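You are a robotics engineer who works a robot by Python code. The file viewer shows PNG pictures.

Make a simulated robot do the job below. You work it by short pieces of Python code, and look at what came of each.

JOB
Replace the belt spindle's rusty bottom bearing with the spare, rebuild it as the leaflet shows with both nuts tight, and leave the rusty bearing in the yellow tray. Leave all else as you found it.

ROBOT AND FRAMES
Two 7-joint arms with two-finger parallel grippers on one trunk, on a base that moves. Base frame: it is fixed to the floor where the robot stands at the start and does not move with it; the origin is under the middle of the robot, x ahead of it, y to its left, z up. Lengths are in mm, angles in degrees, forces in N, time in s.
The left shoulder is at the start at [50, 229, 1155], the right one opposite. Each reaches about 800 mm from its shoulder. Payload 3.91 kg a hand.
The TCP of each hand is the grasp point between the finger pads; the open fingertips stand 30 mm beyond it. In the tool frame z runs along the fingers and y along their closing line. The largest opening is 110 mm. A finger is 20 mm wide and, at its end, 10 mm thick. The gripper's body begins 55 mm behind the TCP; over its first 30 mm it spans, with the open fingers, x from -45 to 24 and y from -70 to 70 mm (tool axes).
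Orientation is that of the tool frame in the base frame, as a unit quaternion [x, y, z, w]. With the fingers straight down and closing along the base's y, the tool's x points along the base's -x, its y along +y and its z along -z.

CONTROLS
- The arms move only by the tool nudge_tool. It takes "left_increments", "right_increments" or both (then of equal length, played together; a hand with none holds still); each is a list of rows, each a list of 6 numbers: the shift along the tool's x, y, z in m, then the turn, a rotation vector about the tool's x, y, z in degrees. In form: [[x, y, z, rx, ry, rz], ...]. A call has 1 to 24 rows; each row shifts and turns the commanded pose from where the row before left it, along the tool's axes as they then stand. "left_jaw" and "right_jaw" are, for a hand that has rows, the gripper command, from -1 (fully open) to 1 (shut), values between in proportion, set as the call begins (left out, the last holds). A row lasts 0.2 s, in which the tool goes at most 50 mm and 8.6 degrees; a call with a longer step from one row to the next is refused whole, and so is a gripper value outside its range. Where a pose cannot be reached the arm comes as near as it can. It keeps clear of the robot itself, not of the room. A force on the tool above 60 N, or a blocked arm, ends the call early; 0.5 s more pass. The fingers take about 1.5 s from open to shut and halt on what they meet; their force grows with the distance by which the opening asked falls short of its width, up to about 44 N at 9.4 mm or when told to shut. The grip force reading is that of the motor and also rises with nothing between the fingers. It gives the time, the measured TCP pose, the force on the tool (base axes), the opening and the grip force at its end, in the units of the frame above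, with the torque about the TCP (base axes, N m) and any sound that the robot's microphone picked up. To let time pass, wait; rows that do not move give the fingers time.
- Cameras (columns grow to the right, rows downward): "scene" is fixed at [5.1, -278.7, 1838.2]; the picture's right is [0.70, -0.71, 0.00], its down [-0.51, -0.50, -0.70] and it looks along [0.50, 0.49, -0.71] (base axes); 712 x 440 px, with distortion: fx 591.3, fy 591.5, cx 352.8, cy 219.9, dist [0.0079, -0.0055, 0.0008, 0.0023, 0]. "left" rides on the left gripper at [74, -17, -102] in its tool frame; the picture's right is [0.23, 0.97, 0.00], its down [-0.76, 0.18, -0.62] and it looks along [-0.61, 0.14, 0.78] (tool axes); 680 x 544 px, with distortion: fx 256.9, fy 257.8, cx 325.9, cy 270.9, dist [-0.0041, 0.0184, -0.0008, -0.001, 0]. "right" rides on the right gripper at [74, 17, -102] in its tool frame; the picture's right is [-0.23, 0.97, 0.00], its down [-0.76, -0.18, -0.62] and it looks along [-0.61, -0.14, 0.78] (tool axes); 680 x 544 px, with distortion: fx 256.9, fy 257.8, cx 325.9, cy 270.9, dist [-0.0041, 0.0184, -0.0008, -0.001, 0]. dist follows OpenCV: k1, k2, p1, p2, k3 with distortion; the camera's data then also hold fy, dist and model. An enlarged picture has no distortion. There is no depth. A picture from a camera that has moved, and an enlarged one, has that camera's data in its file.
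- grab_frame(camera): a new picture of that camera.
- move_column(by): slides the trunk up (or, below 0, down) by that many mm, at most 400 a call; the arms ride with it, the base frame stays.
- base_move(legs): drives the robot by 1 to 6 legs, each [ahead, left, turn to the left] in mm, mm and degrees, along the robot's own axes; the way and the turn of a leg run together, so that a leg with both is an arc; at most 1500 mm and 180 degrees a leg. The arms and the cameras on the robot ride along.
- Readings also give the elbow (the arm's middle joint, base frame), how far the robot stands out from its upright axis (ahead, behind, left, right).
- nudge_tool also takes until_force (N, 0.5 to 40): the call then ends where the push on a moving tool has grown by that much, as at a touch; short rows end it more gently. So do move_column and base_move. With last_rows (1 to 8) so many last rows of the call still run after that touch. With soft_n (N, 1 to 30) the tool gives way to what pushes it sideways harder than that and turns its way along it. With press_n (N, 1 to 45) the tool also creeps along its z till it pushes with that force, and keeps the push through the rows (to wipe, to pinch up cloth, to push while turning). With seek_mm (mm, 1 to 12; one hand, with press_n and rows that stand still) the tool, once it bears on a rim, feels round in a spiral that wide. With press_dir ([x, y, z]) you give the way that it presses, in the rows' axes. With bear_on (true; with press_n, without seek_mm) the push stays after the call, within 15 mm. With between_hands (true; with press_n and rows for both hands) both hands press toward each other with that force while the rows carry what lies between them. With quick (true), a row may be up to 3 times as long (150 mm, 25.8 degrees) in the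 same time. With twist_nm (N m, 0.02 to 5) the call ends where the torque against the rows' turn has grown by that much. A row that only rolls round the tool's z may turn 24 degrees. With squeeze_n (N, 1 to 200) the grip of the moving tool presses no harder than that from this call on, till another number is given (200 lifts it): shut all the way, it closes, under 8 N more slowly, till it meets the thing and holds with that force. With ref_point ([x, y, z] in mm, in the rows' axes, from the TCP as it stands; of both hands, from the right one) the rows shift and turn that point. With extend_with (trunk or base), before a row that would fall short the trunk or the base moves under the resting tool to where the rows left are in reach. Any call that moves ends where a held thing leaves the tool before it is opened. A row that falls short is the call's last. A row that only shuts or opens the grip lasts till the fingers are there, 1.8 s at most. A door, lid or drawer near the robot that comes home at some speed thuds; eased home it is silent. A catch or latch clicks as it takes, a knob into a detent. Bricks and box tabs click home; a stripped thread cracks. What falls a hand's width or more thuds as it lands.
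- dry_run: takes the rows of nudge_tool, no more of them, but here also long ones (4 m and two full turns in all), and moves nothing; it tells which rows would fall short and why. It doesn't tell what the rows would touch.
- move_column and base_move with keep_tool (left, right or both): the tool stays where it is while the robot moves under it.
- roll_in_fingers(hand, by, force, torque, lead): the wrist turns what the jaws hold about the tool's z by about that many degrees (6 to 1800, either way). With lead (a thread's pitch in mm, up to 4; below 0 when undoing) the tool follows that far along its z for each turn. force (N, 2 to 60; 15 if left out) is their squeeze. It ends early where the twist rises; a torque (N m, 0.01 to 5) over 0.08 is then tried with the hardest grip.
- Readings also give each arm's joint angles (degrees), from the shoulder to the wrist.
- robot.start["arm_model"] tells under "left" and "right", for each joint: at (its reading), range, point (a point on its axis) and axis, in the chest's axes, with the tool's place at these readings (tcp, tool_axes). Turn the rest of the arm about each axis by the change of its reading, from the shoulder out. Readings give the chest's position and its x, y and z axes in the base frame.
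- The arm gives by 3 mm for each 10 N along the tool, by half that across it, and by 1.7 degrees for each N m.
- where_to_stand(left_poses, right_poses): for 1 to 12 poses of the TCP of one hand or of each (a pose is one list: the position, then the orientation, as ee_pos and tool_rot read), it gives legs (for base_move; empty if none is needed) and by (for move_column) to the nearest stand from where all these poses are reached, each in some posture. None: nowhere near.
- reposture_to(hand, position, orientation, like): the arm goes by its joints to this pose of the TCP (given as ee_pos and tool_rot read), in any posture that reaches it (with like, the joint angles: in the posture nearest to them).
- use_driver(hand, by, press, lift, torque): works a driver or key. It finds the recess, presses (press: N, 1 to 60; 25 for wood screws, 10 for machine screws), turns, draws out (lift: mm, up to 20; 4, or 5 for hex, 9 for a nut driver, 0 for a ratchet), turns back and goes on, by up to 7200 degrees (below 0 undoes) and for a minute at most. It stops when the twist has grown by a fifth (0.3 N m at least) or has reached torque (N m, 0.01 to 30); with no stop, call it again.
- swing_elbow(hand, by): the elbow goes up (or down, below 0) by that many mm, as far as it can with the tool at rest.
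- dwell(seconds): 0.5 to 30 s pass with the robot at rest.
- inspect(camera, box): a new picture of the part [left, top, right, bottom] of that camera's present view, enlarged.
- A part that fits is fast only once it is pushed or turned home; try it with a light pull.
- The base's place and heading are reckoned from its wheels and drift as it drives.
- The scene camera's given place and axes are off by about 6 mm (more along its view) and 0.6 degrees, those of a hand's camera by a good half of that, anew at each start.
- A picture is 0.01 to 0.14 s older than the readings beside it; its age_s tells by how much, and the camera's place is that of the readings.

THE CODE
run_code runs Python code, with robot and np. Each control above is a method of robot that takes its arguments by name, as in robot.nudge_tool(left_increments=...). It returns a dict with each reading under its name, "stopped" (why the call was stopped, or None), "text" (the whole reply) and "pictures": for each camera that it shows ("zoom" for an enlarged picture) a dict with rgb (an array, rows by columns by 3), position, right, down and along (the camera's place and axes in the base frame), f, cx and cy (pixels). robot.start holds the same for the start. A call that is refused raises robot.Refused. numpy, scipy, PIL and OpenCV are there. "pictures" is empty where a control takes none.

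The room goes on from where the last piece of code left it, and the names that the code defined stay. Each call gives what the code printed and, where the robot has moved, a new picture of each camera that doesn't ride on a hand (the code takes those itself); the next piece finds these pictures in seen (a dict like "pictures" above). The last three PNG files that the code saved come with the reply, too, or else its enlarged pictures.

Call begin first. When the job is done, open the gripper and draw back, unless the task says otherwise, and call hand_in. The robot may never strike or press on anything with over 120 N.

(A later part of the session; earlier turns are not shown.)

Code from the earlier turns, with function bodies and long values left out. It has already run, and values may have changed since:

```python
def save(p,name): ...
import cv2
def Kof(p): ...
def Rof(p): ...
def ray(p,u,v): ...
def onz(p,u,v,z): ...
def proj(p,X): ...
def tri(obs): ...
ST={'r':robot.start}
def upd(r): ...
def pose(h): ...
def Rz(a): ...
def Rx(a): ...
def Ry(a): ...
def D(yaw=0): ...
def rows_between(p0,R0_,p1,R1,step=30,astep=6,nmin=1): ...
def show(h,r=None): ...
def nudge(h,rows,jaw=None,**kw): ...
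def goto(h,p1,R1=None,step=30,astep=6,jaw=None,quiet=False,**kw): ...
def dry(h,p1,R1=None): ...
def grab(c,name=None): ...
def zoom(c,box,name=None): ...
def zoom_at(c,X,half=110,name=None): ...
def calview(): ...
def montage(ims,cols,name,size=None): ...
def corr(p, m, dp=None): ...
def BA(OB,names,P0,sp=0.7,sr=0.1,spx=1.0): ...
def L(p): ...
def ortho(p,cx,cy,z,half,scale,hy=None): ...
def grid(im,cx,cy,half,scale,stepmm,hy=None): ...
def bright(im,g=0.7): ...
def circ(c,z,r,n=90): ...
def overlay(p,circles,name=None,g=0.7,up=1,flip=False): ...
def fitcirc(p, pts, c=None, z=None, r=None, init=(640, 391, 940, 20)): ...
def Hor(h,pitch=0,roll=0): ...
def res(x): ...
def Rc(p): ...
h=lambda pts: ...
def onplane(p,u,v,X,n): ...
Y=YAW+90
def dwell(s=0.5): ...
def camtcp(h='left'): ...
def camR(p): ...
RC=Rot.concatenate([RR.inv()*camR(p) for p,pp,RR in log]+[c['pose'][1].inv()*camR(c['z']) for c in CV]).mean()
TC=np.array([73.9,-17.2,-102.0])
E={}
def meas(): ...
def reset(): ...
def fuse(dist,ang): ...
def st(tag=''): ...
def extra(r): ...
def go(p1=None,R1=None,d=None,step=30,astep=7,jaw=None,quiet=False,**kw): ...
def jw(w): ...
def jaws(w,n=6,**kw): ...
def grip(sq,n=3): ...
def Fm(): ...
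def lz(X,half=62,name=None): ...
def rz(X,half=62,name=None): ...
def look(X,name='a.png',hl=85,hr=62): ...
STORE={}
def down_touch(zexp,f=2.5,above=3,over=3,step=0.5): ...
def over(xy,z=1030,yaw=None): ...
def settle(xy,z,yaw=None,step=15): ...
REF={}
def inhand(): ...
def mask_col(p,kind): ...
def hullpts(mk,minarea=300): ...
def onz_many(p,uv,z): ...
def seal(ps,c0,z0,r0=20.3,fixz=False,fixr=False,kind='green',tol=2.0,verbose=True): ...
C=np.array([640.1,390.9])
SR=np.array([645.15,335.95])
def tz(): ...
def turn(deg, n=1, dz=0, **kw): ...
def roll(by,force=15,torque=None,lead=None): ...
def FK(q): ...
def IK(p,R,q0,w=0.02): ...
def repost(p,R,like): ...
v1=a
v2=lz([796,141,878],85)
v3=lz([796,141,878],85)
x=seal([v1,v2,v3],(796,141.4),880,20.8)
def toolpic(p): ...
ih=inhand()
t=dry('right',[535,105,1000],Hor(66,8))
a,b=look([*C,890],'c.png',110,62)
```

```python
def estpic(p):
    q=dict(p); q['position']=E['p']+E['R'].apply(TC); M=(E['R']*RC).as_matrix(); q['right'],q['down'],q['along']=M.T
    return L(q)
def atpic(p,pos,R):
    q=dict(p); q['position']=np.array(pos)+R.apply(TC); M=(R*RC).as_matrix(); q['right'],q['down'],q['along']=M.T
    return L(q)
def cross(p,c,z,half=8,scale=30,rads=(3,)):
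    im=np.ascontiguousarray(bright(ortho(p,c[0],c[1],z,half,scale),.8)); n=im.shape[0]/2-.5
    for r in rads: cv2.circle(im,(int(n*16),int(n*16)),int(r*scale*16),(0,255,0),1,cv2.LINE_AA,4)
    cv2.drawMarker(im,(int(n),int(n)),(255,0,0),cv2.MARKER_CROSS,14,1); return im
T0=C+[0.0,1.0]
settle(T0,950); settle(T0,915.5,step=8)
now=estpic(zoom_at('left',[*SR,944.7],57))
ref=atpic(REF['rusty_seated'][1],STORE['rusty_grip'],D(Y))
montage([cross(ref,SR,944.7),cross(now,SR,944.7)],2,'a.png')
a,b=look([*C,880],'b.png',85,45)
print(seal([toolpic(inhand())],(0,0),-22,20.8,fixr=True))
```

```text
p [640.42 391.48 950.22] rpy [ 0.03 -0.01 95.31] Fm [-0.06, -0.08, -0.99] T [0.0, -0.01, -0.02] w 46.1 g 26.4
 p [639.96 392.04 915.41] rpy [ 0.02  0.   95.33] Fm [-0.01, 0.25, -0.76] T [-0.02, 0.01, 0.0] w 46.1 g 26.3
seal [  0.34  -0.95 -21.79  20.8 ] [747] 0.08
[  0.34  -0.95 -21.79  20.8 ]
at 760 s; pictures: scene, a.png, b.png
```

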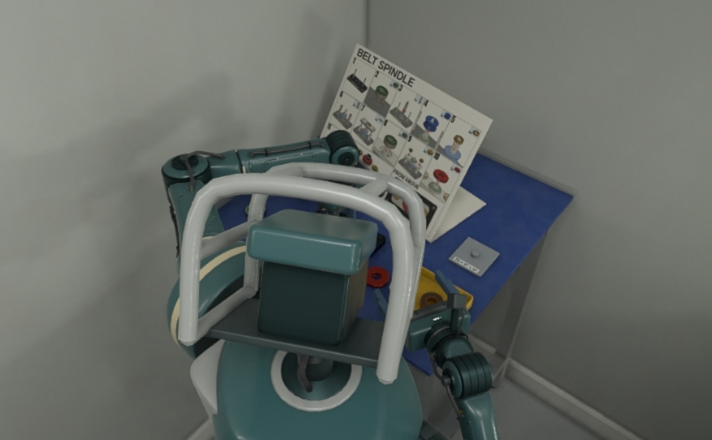

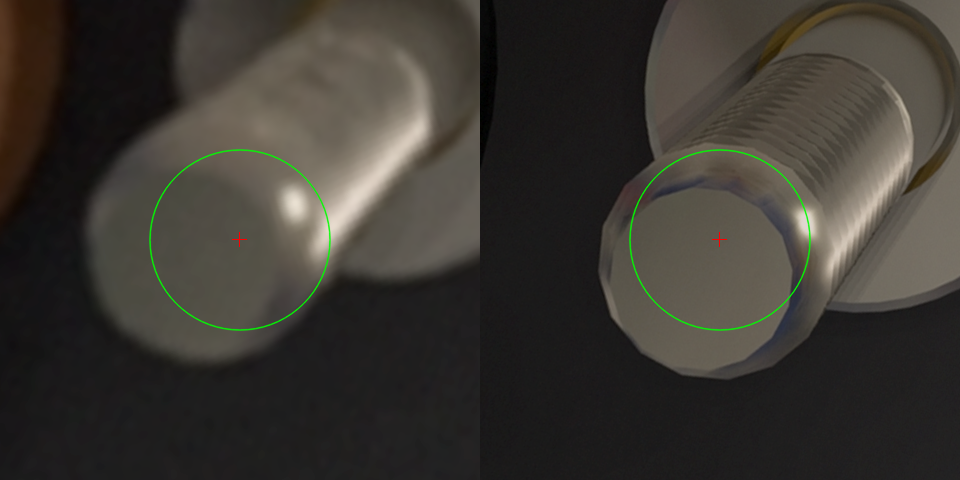

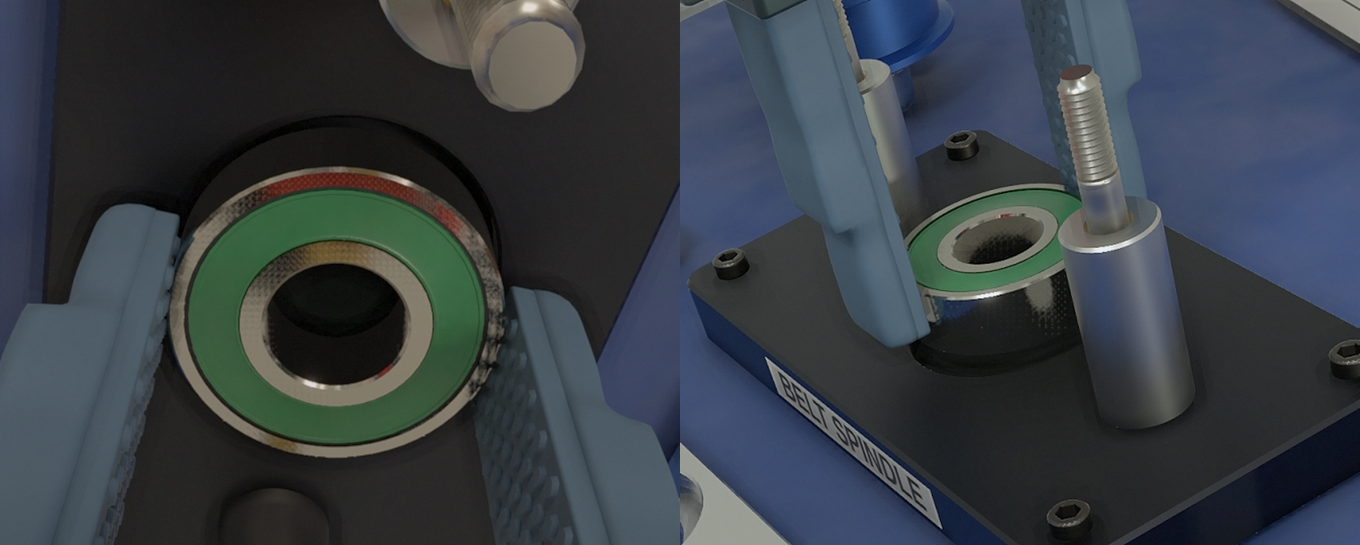

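```python
_mc=mask_col
def mask_col(p,kind):
    if kind=='orange':
        hsv=cv2.cvtColor(cv2.GaussianBlur(p['rgb'],(3,3),0),cv2.COLOR_RGB2HSV).astype(int); H,S,Vv=hsv[...,0],hsv[...,1],hsv[...,2]
        return (H>5)&(H<22)&(S>140)&(Vv>40)
    return _mc(p,kind)
tp=toolpic(REF['rusty_seated'][0]); tn=toolpic(inhand())
montage([cross(tp,(0,0),-22,26,12,(10,13.8,20.8,23.5)),cross(tn,(0.34,-0.95),-21.8,26,12,(10,13.8,20.8,23.5))],2,'a.png')
```

```text
at 760 s; pictures: a.png
```

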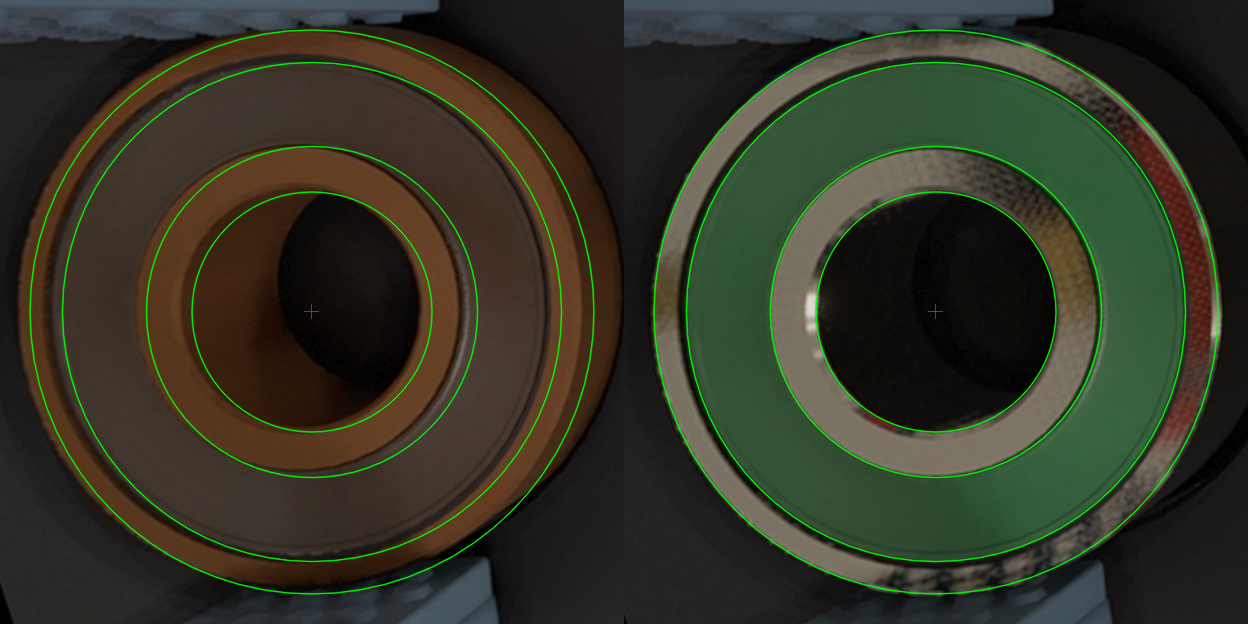

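```python
go(d=[-0.4,-0.15,0])
go(d=[0,0,-10.5],step=0.45,until_force=5)
a,b=look([*C,880],'b.png',85,45)
print(seal([toolpic(inhand())],(0,0),-22,20.8,fixr=True))
```

```text
p [639.6  391.99 915.39] rpy [ 0.03  0.   95.35] Fm [0.2, 0.06, -0.64] T [-0.01, 0.0, 0.01] w 46.1 g 26.5
 p [639.42 392.03 905.02] rpy [-0.02  0.03 95.2 ] Fm [-2.34, 2.42, 0.09] T [0.09, 0.05, 0.01] w 46.1 g 26.1
seal [  0.32  -0.95 -21.8   20.8 ] [748] 0.08
[  0.32  -0.95 -21.8   20.8 ]
at 767 s; pictures: scene, b.png
```

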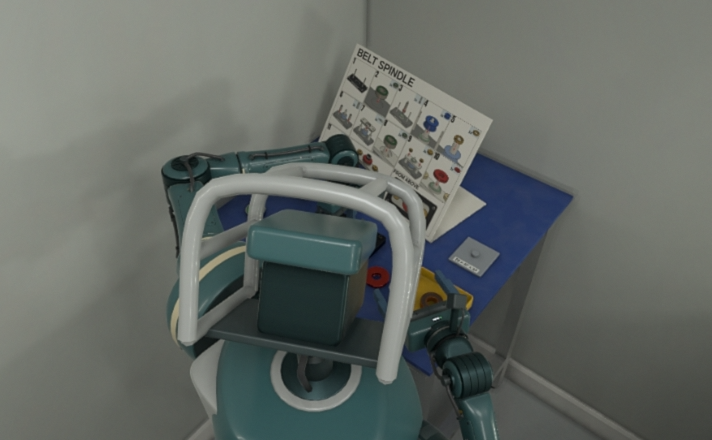

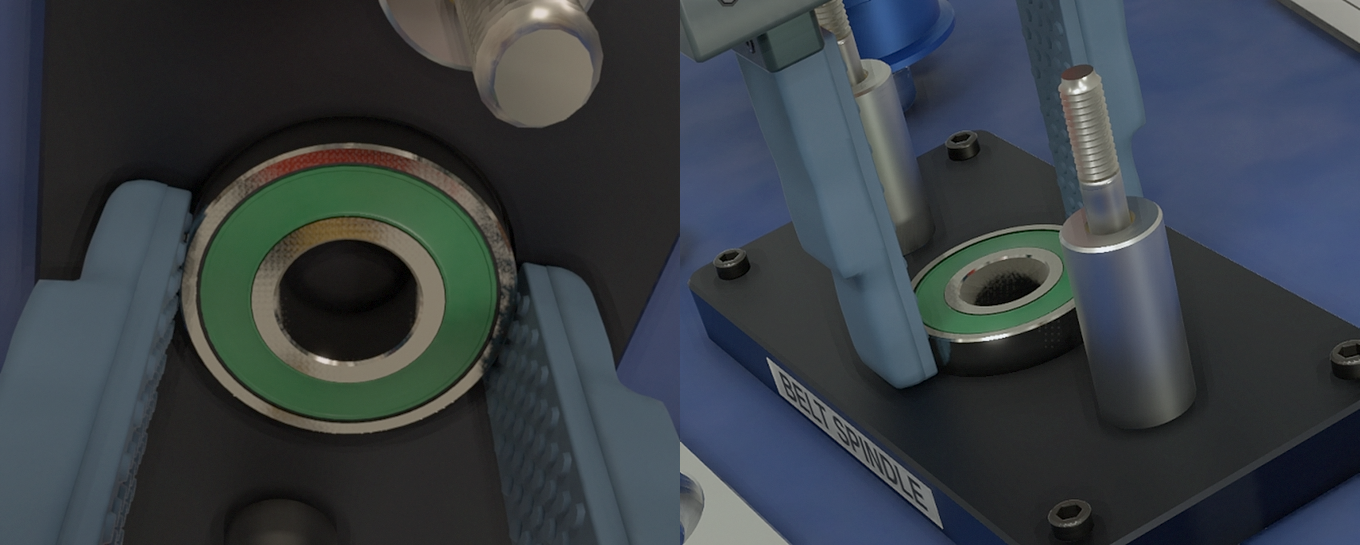

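```python
go(d=[-0.2,0.2,0])
go(d=[0,0,-3],step=0.3,until_force=5)
print(seal([toolpic(inhand())],(0,0),-22,20.8,fixr=True))
jaws(62); settle(C,940)
a,b=look([*C,880],'b.png',85,45)
seal([a,b],C,884,20.8); seal([a],C,884,20.8,fixr=True)
ra=REF['rusty'][0]
montage([cross(ra,C,884,26,12,(10,13.8,20.8,23.5)),cross(a,C,884,26,12,(10,13.8,20.8,23.5))],2,'a.png')
```

```text
p [639.13 392.24 905.06] rpy [-0.08  0.08 95.11] Fm [-0.51, 0.68, -0.49] T [0.03, 0.04, -0.02] w 46.1 g 25.9
   >> stopped in row 6 (left hand): the force on the tool changed by as much as was asked; the commanded pose now lies on the row's line, as far along as the tool got ["stopped in row 6 (left hand): the force on the tool changed by as much as was asked; the commanded pose now lies on the row's line, as far along as the tool got"]
 p [638.82 392.21 905.18] rpy [-0.18  0.16 94.89] Fm [0.37, 0.39, 0.59] T [0.02, 0.05, -0.02] w 46.1 g 26.3
seal [  0.33  -0.96 -21.79  20.8 ] [744] 0.08
[  0.33  -0.96 -21.79  20.8 ]
jaws p [638.82 392.21 905.18] rpy [-0.18  0.16 94.89] Fm [0.01, -0.04, 0.12] T [-0.02, 0.02, -0.03] w 62.2 g 0.1
 p [640.01 390.89 940.39] rpy [ 0.11 -0.1  95.37] Fm [0.13, -0.29, 0.27] T [0.04, 0.03, 0.03] w 62.2 g 0.0
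seal [639.09 393.03 881.93  21.13] [680, 267] 0.13
seal [639.52 391.73 884.7   20.8 ] [680] 0.08
at 773 s; pictures: scene, b.png, a.png
```

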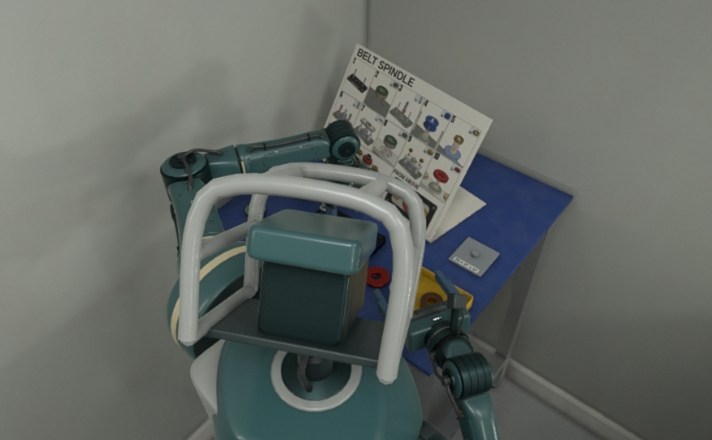

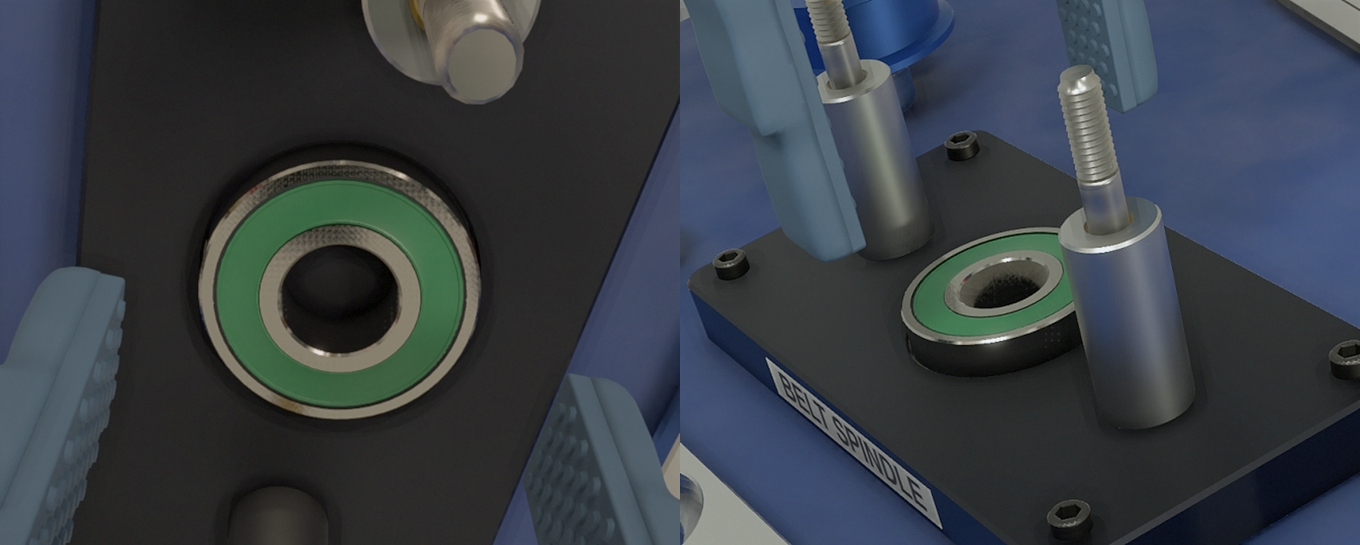

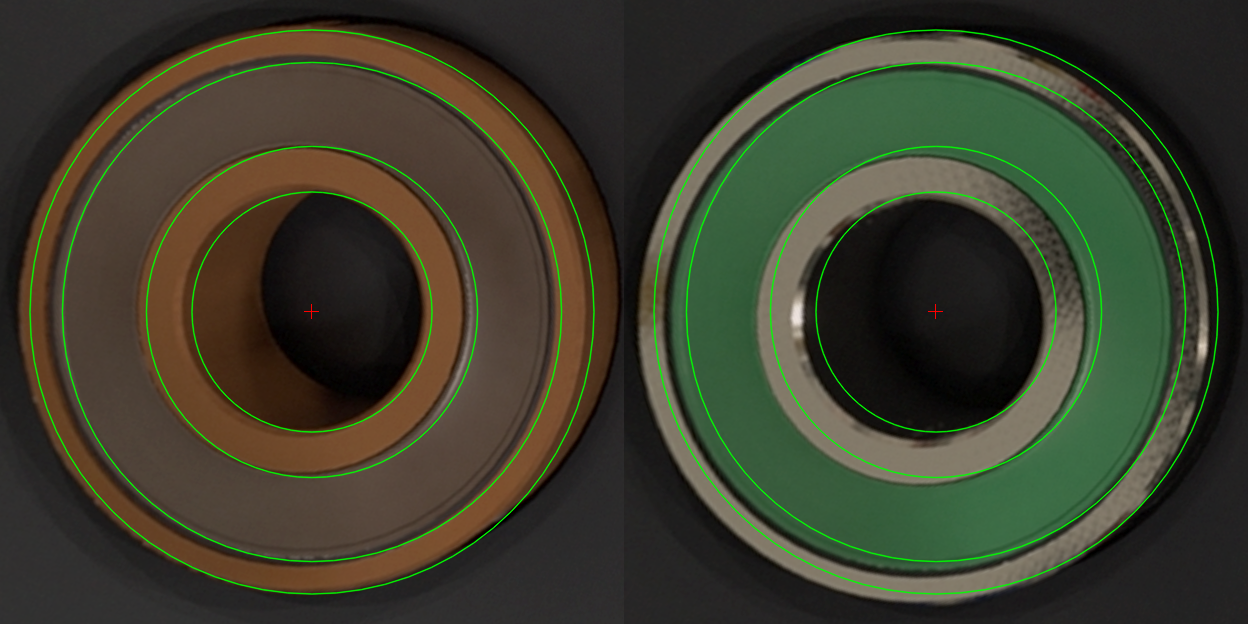

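```python
REF['spare_in']=(a,b)
over((673,555.3),1030); jaws(45); settle((673,555.3),990); print(ST['r']['left_joint angles'],ST['r']['left_elbow'],ST['r']['stands out'])
settle((673,555.3),943.0,step=8)
ih=inhand()
montage([cross(toolpic(REF['shaft_hand']),(0,0),1.5,14,22,(4,5,10)),cross(toolpic(ih),(0,0),1.5,14,22,(4,5,10))],2,'a.png')
montage([bright(REF['shaft_hand']['rgb']),bright(ih['rgb'])],2,'b.png')
```

```text
jaws p [ 673.77  553.21 1030.17] rpy [-0.05 -0.32 95.39] Fm [0.01, -0.06, -0.1] T [0.01, 0.0, -0.03] w 45.4 g 0.0
 p [672.95 555.24 989.74] rpy [-0.07  0.08 95.35] Fm [-0.21, -0.33, 0.08] T [-0.01, -0.03, -0.01] w 45.4 g 0.1
[80.4, 67.0, -70.1, 61.9, 81.8, -97.8, 89.2] [375.3, 504.6, 1142.4] [540.0, 295.0, 605.0, 346.0]
 p [672.95 555.25 943.14] rpy [ 0.1  -0.03 95.17] Fm [0.11, 0.26, -0.08] T [-0.02, 0.0, 0.01] w 45.4 g 0.0
at 785 s; pictures: scene, a.png, b.png
```

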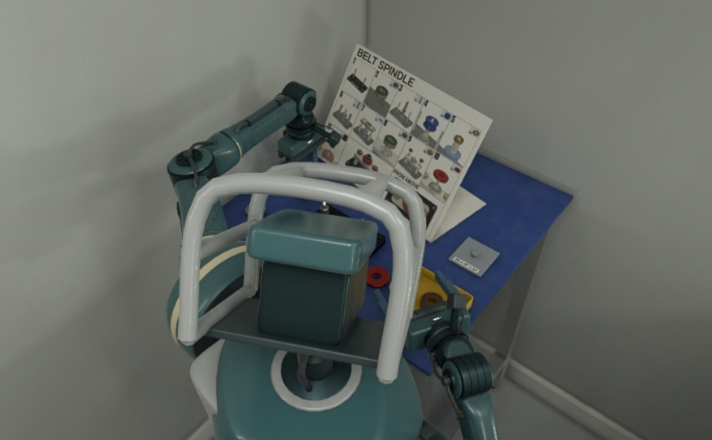

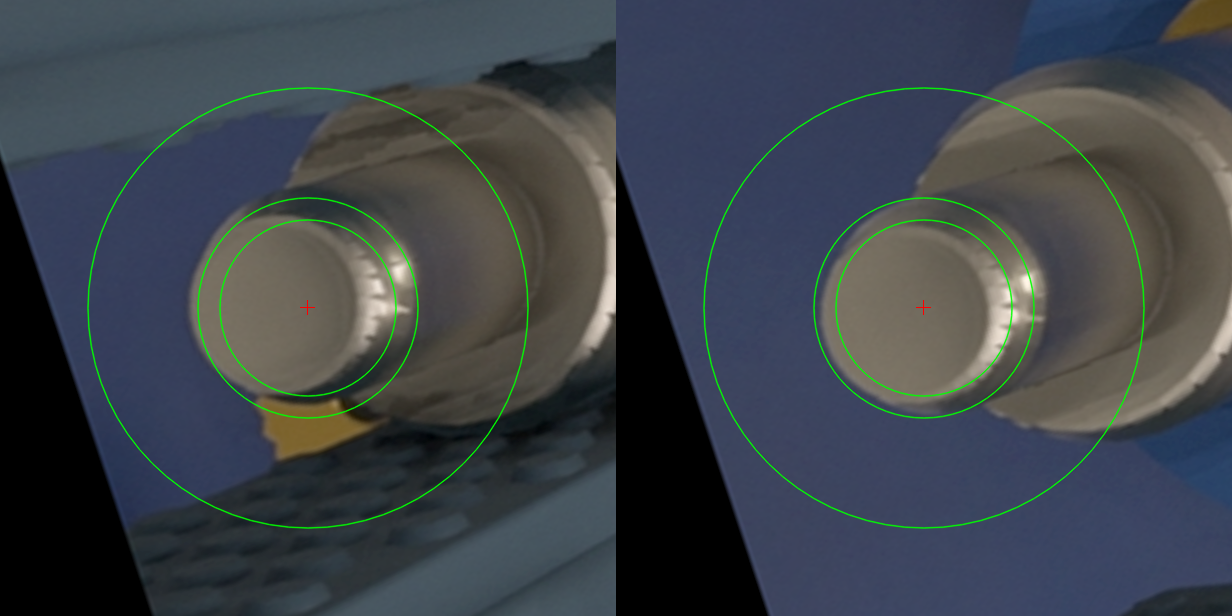

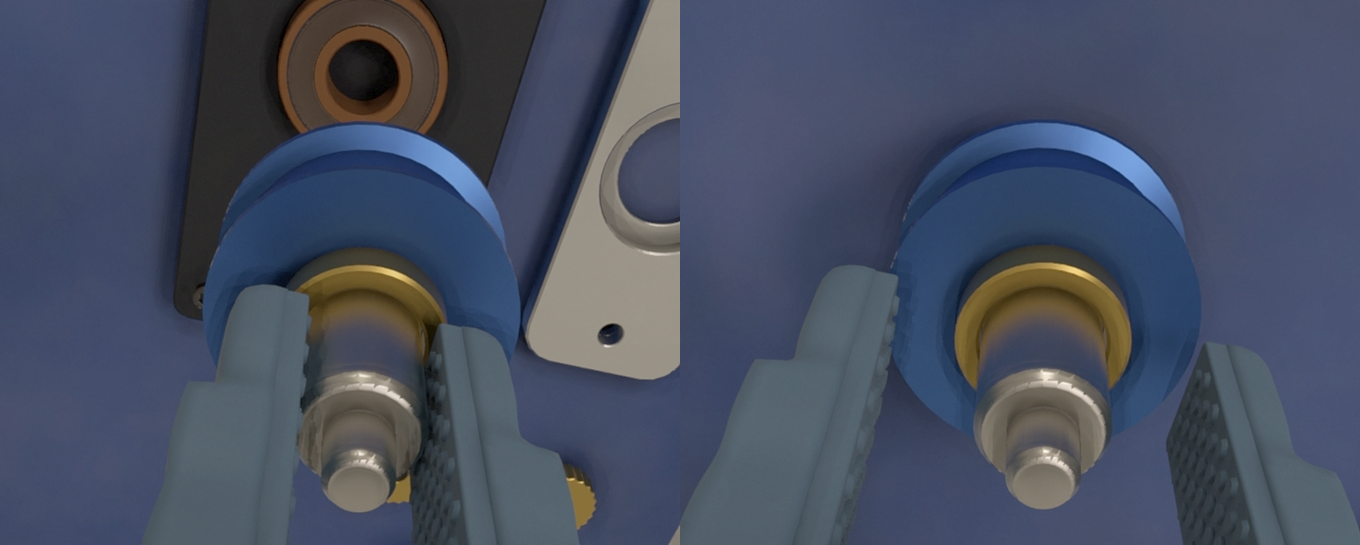

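```python
grip(200)
go(d=[0,0,10],step=2); go([673,555,1065],step=15)
over(C,1065); settle(C,1010); settle(C,975,step=8)
ih=inhand()
def shift(pa,pb,box):
    A=cv2.cvtColor(pa['rgb'],cv2.COLOR_RGB2GRAY).astype(np.float32); B=cv2.cvtColor(pb['rgb'],cv2.COLOR_RGB2GRAY).astype(np.float32)
    g=lambda I:cv2.GaussianBlur(np.hypot(cv2.Sobel(I,cv2.CV_32F,1,0),cv2.Sobel(I,cv2.CV_32F,0,1)),(0,0),1.2)
    A,B=g(A),g(B); x0,y0,x1,y1=box; m_=14
    R=cv2.matchTemplate(B[y0-m_:y1+m_,x0-m_:x1+m_],A[y0:y1,x0:x1],cv2.TM_CCOEFF_NORMED); j,i=np.unravel_index(R.argmax(),R.shape); return i-m_,j-m_,round(float(R.max()),2)
print('stub',shift(REF['shaft_seated'],ih,(315,445,400,520)),'ring',shift(REF['shaft_seated'],ih,(315,240,420,300)),'pulley',shift(REF['shaft_seated'],ih,(260,140,480,200)))
montage([bright(REF['shaft_seated']['rgb']),bright(ih['rgb'])],2,'b.png')
a,b=look([*C,890],'a.png',85,45)
```

```text
grip p [672.95 555.25 943.14] rpy [ 0.1  -0.03 95.17] Fm [-0.17, -0.4, -0.32] T [-0.02, 0.01, 0.0] w 18.1 g 43.7
 p [673.18 555.34 952.94] rpy [ 0.17 -0.05 95.06] Fm [0.0, -0.31, -2.85] T [-0.01, 0.01, -0.01] w 18.1 g 44.5
   >> stopped in row 8 (left hand): the held thing left the tool; the commanded pose is now the measured one ['stopped in row 8 (left hand): the held thing left the tool; the commanded pose is now the measured one']
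 p [ 672.79  555.55 1037.29] rpy [ 0.26  0.01 94.79] Fm [-0.28, -0.25, -0.26] T [-0.02, -0.03, 0.02] w 0.0 g 30.8
 p [ 640.27  390.57 1010.51] rpy [ 0.12 -0.   95.22] Fm [0.33, 0.18, -0.03] T [0.02, 0.02, -0.03] w 0.0 g 30.4
 p [639.88 390.75 975.01] rpy [ 0.1   0.01 95.24] Fm [-0.12, -0.3, 0.07] T [0.02, -0.01, -0.02] w 0.0 g 30.5
stub (np.int64(-4), np.int64(-14), 0.12) ring (np.int64(-14), np.int64(-14), 0.16) pulley (np.int64(2), np.int64(12), 0.15)
at 800 s; pictures: scene, b.png, a.png
```

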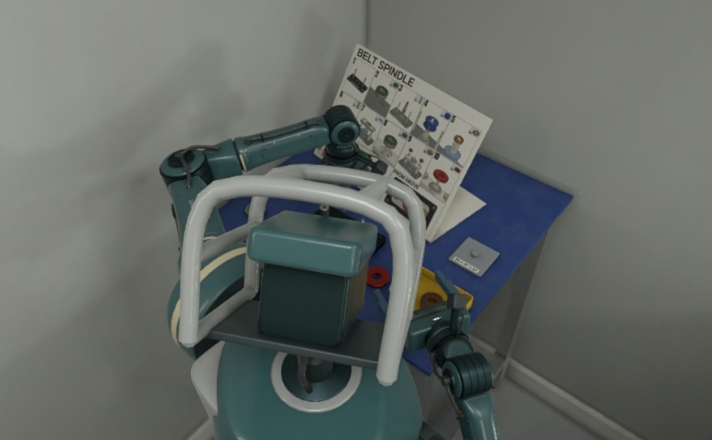

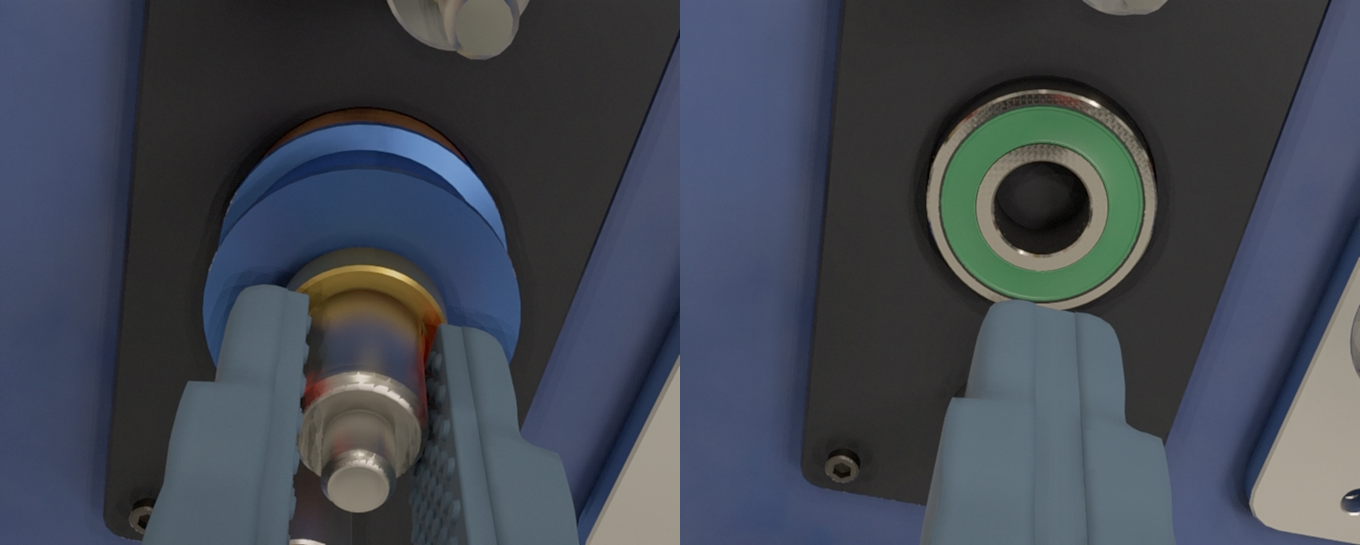

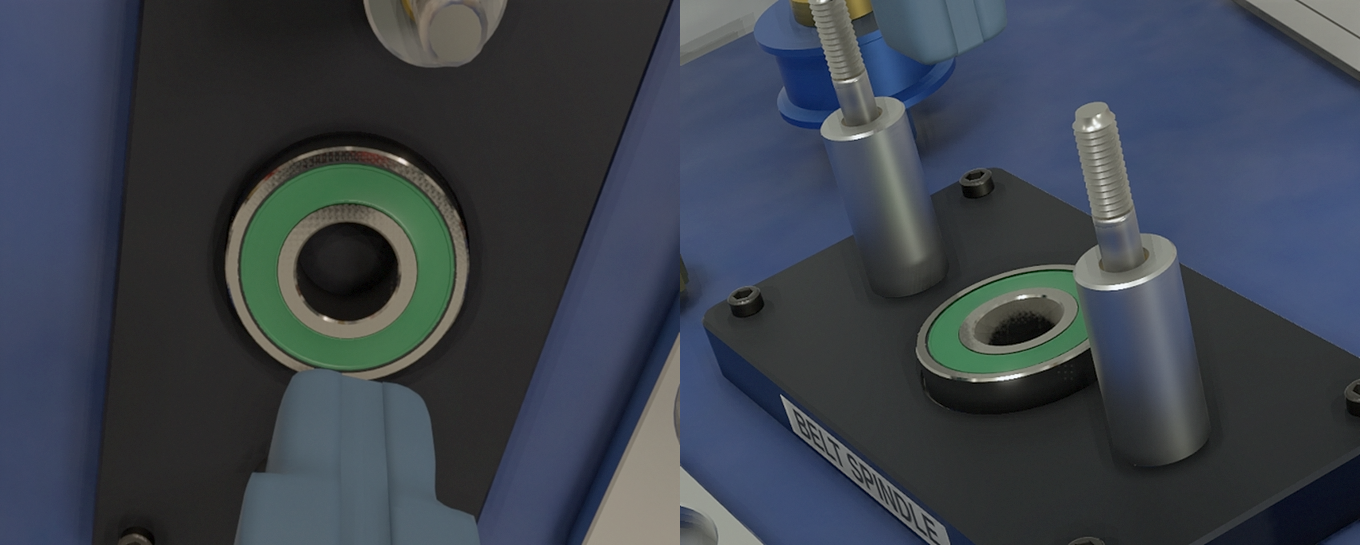

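```python
_go=go
def go(*a_,**k):
    r=_go(*a_,**k)
    if r['stopped'] and 'as much as was asked' not in r['stopped']: raise RuntimeError(r['stopped'])
    return r
go([*C,1040],step=15); jaws(45)
over((673,555),1040)
a,b=look([673,555,900],'a.png',85,45)
grab('left','b.png');
```

```text
p [ 640.32  390.63 1040.17] rpy [ 0.21  0.   95.16] Fm [0.2, 0.25, 0.12] T [-0.01, -0.01, 0.04] w 0.0 g 31.0
jaws p [ 640.32  390.63 1040.17] rpy [ 0.21  0.   95.16] Fm [-0.13, 0.03, -0.01] T [-0.04, 0.03, 0.01] w 45.6 g 0.0
at 806 s; pictures: scene, a.png, b.png
```

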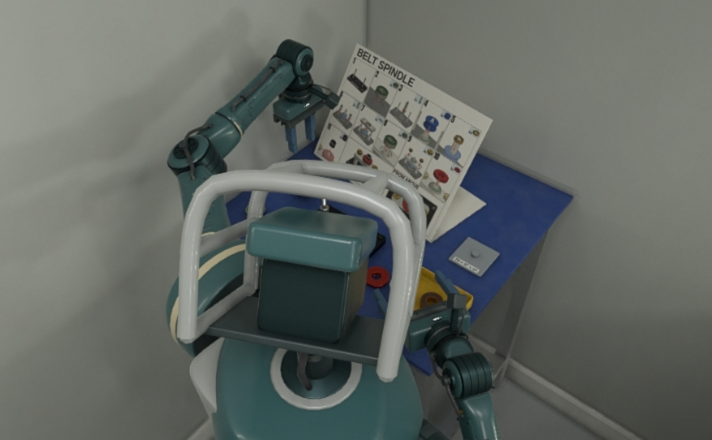

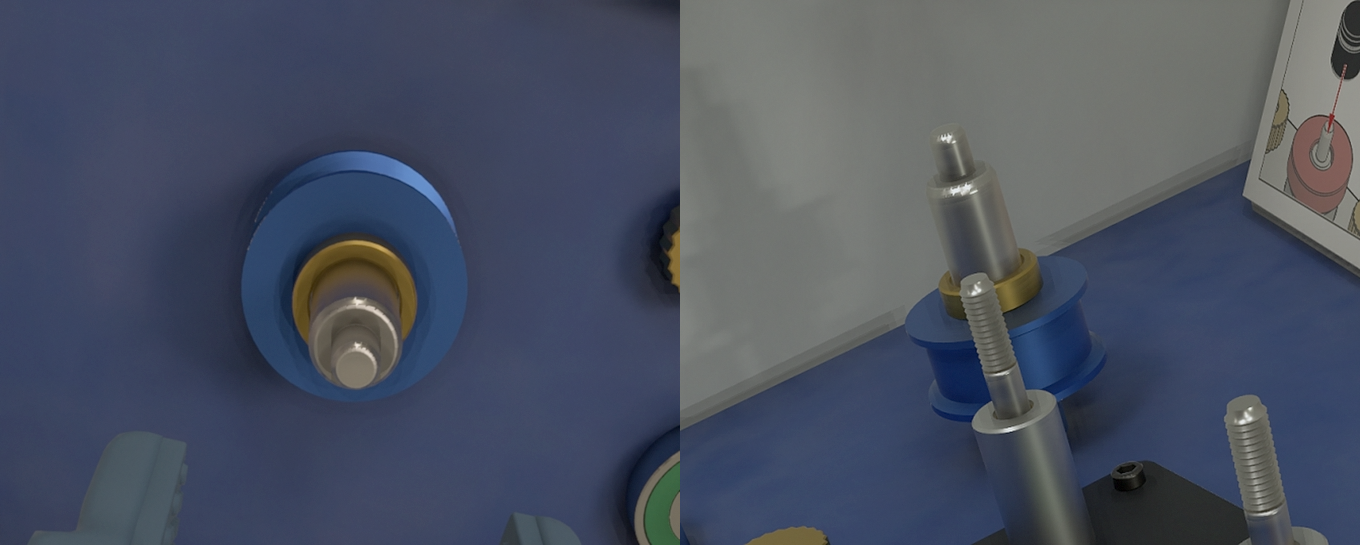

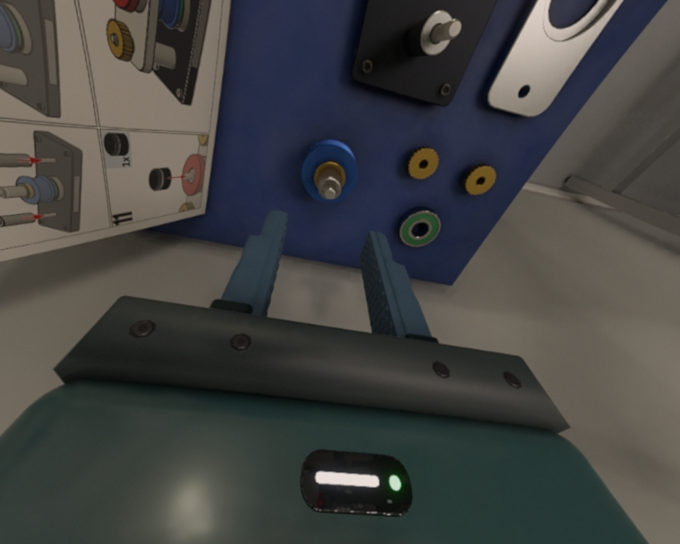

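```python
X,e=tri([(a,356,368),(b,947-680,128)]); print(X,e, onz(a,356,368,944.5))
S=onz(a,356,368,944.5)[:2]
settle(S,985); settle(S,942.0,step=8)
ih=inhand()
print('stub',shift(REF['shaft_seated'],ih,(315,445,400,520)),'ring',shift(REF['shaft_seated'],ih,(315,240,420,300)),'pulley',shift(REF['shaft_seated'],ih,(260,140,480,200)))
montage([cross(toolpic(REF['shaft_hand']),(0,0),1.5,14,22,(4,5,10)),cross(toolpic(ih),(0,0),2.5,14,22,(4,5,10))],2,'a.png')
a,b=look([*S,910],'b.png',85,45)
```

```text
[668.66 556.58 943.84] [0.1, 0.1] [668.8  556.31 944.5 ]
 p [668.68 556.55 984.8 ] rpy [-0.05 -0.01 95.38] Fm [0.11, 0.14, -0.09] T [0.0, 0.0, -0.03] w 45.6 g 0.1
 p [668.83 556.22 941.91] rpy [-0.05 -0.01 95.39] Fm [0.31, -0.09, -0.01] T [0.03, 0.01, 0.02] w 45.6 g 0.1
stub (np.int64(-2), np.int64(-1), 0.86) ring (np.int64(-4), np.int64(-1), 0.99) pulley (np.int64(-4), np.int64(0), 0.97)
at 812 s; pictures: scene, a.png, b.png
```

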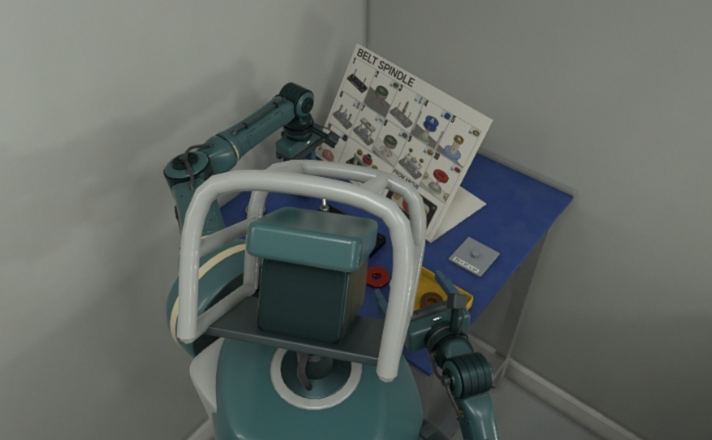

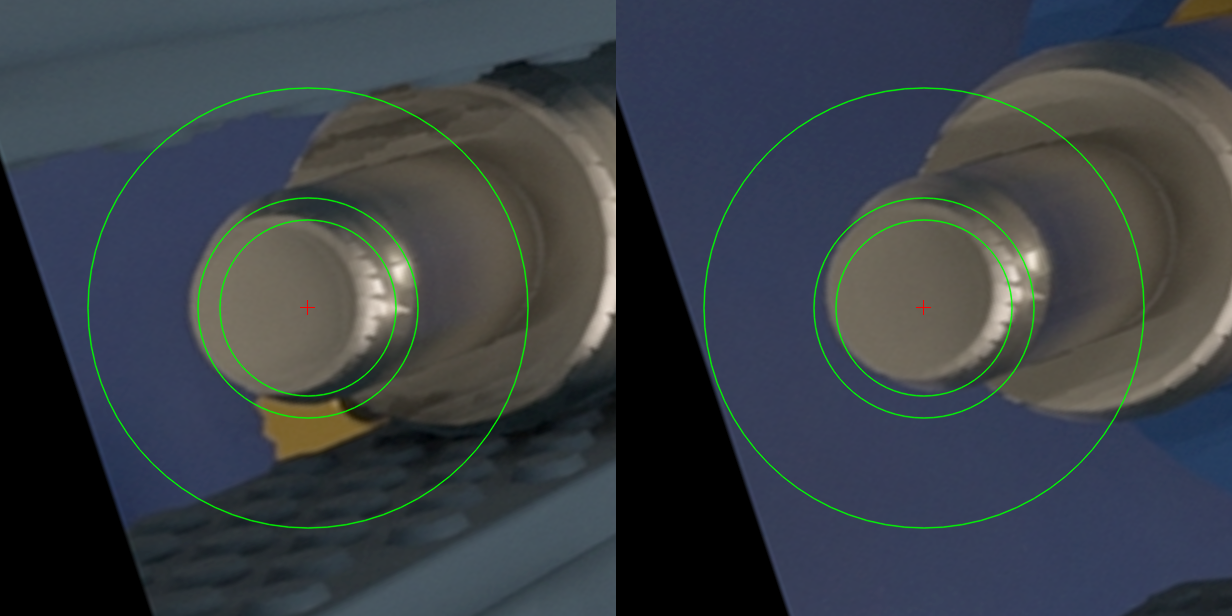

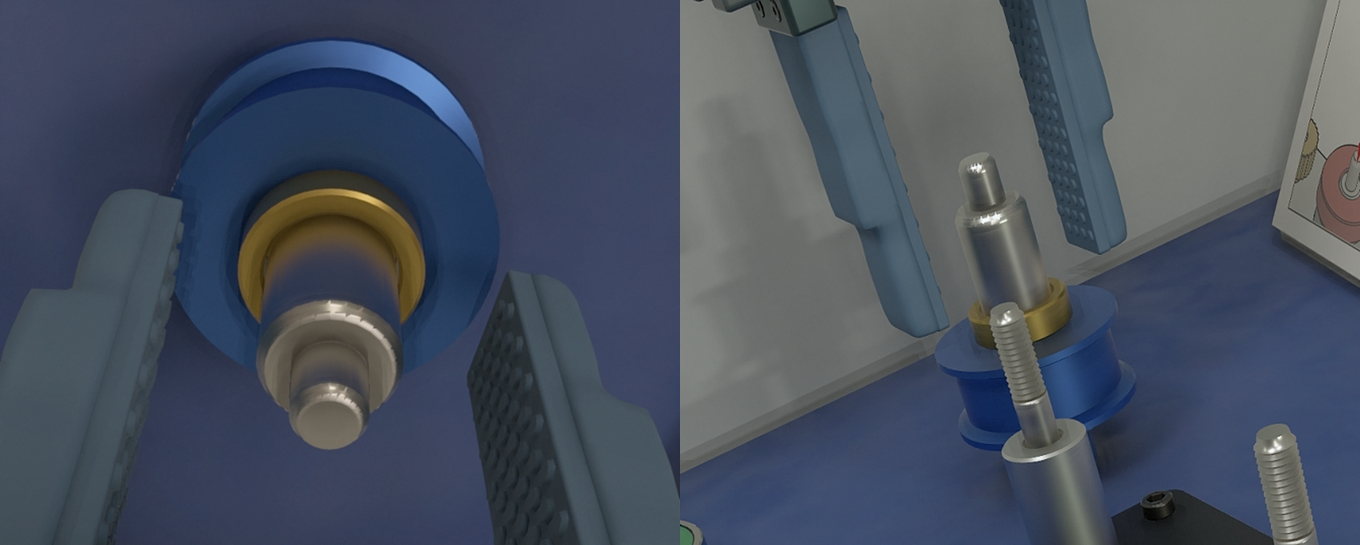

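```python
go(d=[0.5,0,-1.2])
grip(200)
i0=inhand()
def creep(tag):
    ih=inhand(); print(tag,'stub',shift(i0,ih,(315,445,400,525))[:],'ring',shift(i0,ih,(315,240,420,300)),'pulley',shift(i0,ih,(260,140,480,200)),'w',ST['r']['left_gripper_width'],'F',Fm()); return ih
def shift(pa,pb,box):
    A=cv2.cvtColor(pa['rgb'],cv2.COLOR_RGB2GRAY).astype(np.float32); B=cv2.cvtColor(pb['rgb'],cv2.COLOR_RGB2GRAY).astype(np.float32)
    g=lambda I:cv2.GaussianBlur(np.hypot(cv2.Sobel(I,cv2.CV_32F,1,0),cv2.Sobel(I,cv2.CV_32F,0,1)),(0,0),1.2)
    A,B=g(A),g(B); x0,y0,x1,y1=box; m_=14
    R=cv2.matchTemplate(B[y0-m_:y1+m_,x0-m_:x1+m_],A[y0:y1,x0:x1],cv2.TM_CCOEFF_NORMED); j,i=np.unravel_index(R.argmax(),R.shape); return int(i-m_),int(j-m_),round(float(R.max()),2)
go(d=[0,0,4],step=0.7); creep('lifted')
for k in range(3):
    dwell(2); ih=creep(k)
montage([bright(i0['rgb']),bright(ih['rgb'])],2,'b.png')
```

```text
p [669.13 556.11 940.82] rpy [-0.07 -0.   95.42] Fm [0.16, -0.04, -0.26] T [0.04, 0.01, 0.02] w 45.6 g 0.0
grip p [669.13 556.11 940.82] rpy [-0.07 -0.   95.42] Fm [0.17, -0.05, 0.07] T [-0.02, 0.02, -0.01] w 18.4 g 44.6
 p [669.17 556.19 944.71] rpy [-0.09  0.02 95.44] Fm [-0.14, -0.1, -3.06] T [0.0, -0.01, -0.02] w 18.4 g 43.7
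lifted stub (0, 0, 1.0) ring (0, 0, 1.0) pulley (0, 0, 1.0) w 18.4 F [-0.14 -0.1  -3.06]
0 stub (0, 0, 1.0) ring (0, 0, 1.0) pulley (0, 0, 1.0) w 18.4 F [ 0.11 -0.12 -2.88]
1 stub (0, 0, 1.0) ring (0, 0, 1.0) pulley (0, 0, 1.0) w 18.4 F [-0.07 -0.13 -3.03]
2 stub (0, 0, 1.0) ring (0, 0, 1.0) pulley (0, 0, 1.0) w 18.4 F [ 0.14 -0.04 -2.93]
at 823 s; pictures: scene, b.png
```

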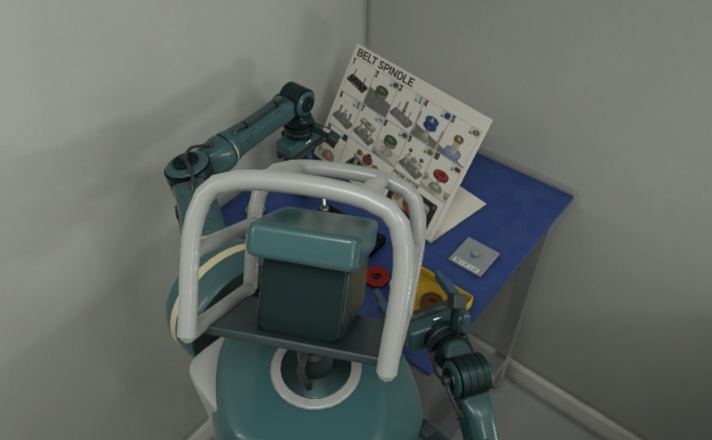

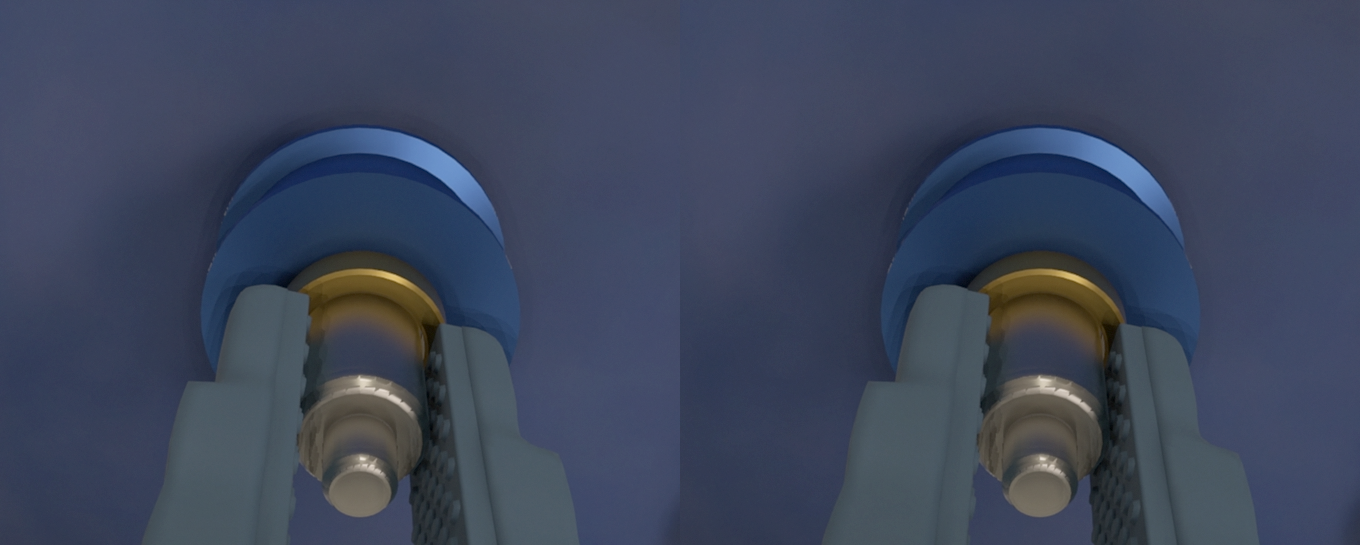

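```python
def chk(tag):
    ih=inhand(); s=shift(i0,ih,(315,240,420,300)); print(tag,s,ST['r']['left_gripper_width'])
    if max(abs(s[0]),abs(s[1]))>2: raise RuntimeError('creep')
go(d=[0,0,8],step=1.5); chk(1)
go([692,510,953],D(Y),step=4); chk(2)
go([692,510,974],step=2); chk(3)
go([692,396,974],step=5); chk(4)
go([*C,974],D(Y),step=4); chk(5)
settle(C,971,step=2)
ih=inhand()
print('stub',shift(REF['shaft_seated'],ih,(315,445,400,520)),'ring',shift(REF['shaft_seated'],ih,(315,240,420,300)),'pulley',shift(REF['shaft_seated'],ih,(260,140,480,200)))
a,b=look([*C,890],'a.png',85,45)
```

```text
p [669.08 556.11 952.58] rpy [-0.11  0.03 95.46] Fm [-0.16, 0.18, -2.76] T [-0.04, 0.03, 0.03] w 18.4 g 44.2
1 (0, 0, 1.0) 18.4
 p [692.09 510.01 953.06] rpy [ 0.08  0.11 95.23] Fm [0.04, -0.01, -3.35] T [0.02, -0.02, -0.03] w 18.4 g 44.1
2 (0, 0, 1.0) 18.4
 p [691.99 509.74 973.91] rpy [ 0.09  0.17 95.21] Fm [-0.14, -0.17, -2.75] T [-0.01, -0.01, 0.0] w 18.4 g 44.3
3 (0, 0, 1.0) 18.4
 p [691.89 396.63 973.65] rpy [ 0.16  0.2  95.16] Fm [0.16, -0.26, -2.83] T [-0.04, -0.01, 0.0] w 18.4 g 43.9
4 (0, 0, 1.0) 18.4
 p [640.91 390.79 974.36] rpy [ 0.12  0.11 95.21] Fm [-0.31, 0.15, -2.77] T [0.0, -0.01, -0.01] w 18.4 g 44.0
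5 (0, 0, 1.0) 18.4
 p [640.1  390.69 970.88] rpy [-0.04 -0.01 95.43] Fm [0.15, 0.28, -2.93] T [-0.04, -0.01, -0.01] w 18.4 g 44.0
stub (2, 5, 0.83) ring (0, 4, 0.99) pulley (-2, 3, 0.92)
at 842 s; pictures: scene, a.png
```

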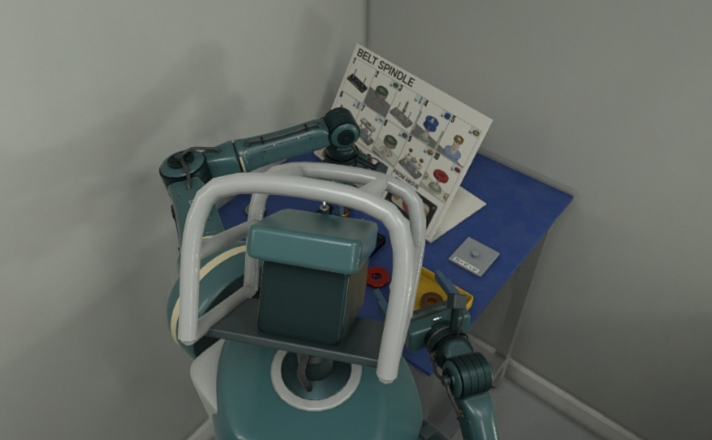

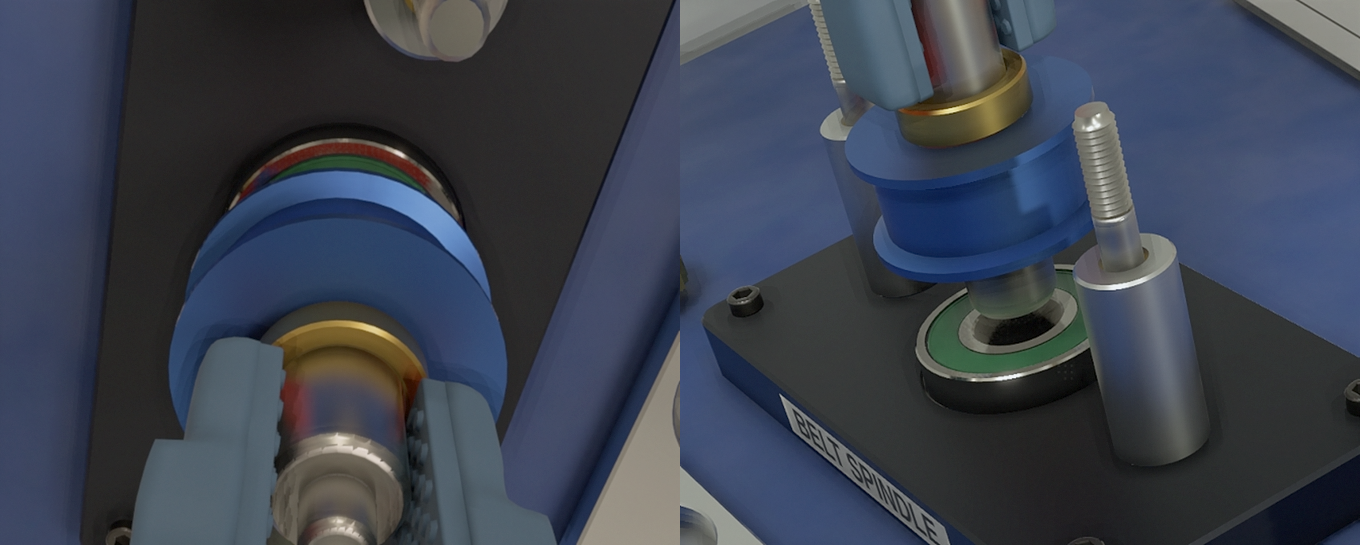

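```python
go([639.4,391.0,968.5],D(Y),step=1)
r=go(d=[0,0,-7],step=0.4,until_force=5)
a,b=look([*C,890],'a.png',85,45)
```

```text
p [639.44 391.09 968.16] rpy [-0.05 -0.02 95.41] Fm [0.23, -0.2, -2.57] T [0.0, 0.01, 0.02] w 18.4 g 43.8
 p [639.31 391.27 961.38] rpy [-0.05 -0.03 95.52] Fm [-0.92, -0.08, -2.95] T [-0.01, 0.03, 0.05] w 18.4 g 44.1
at 848 s; pictures: scene, a.png
```

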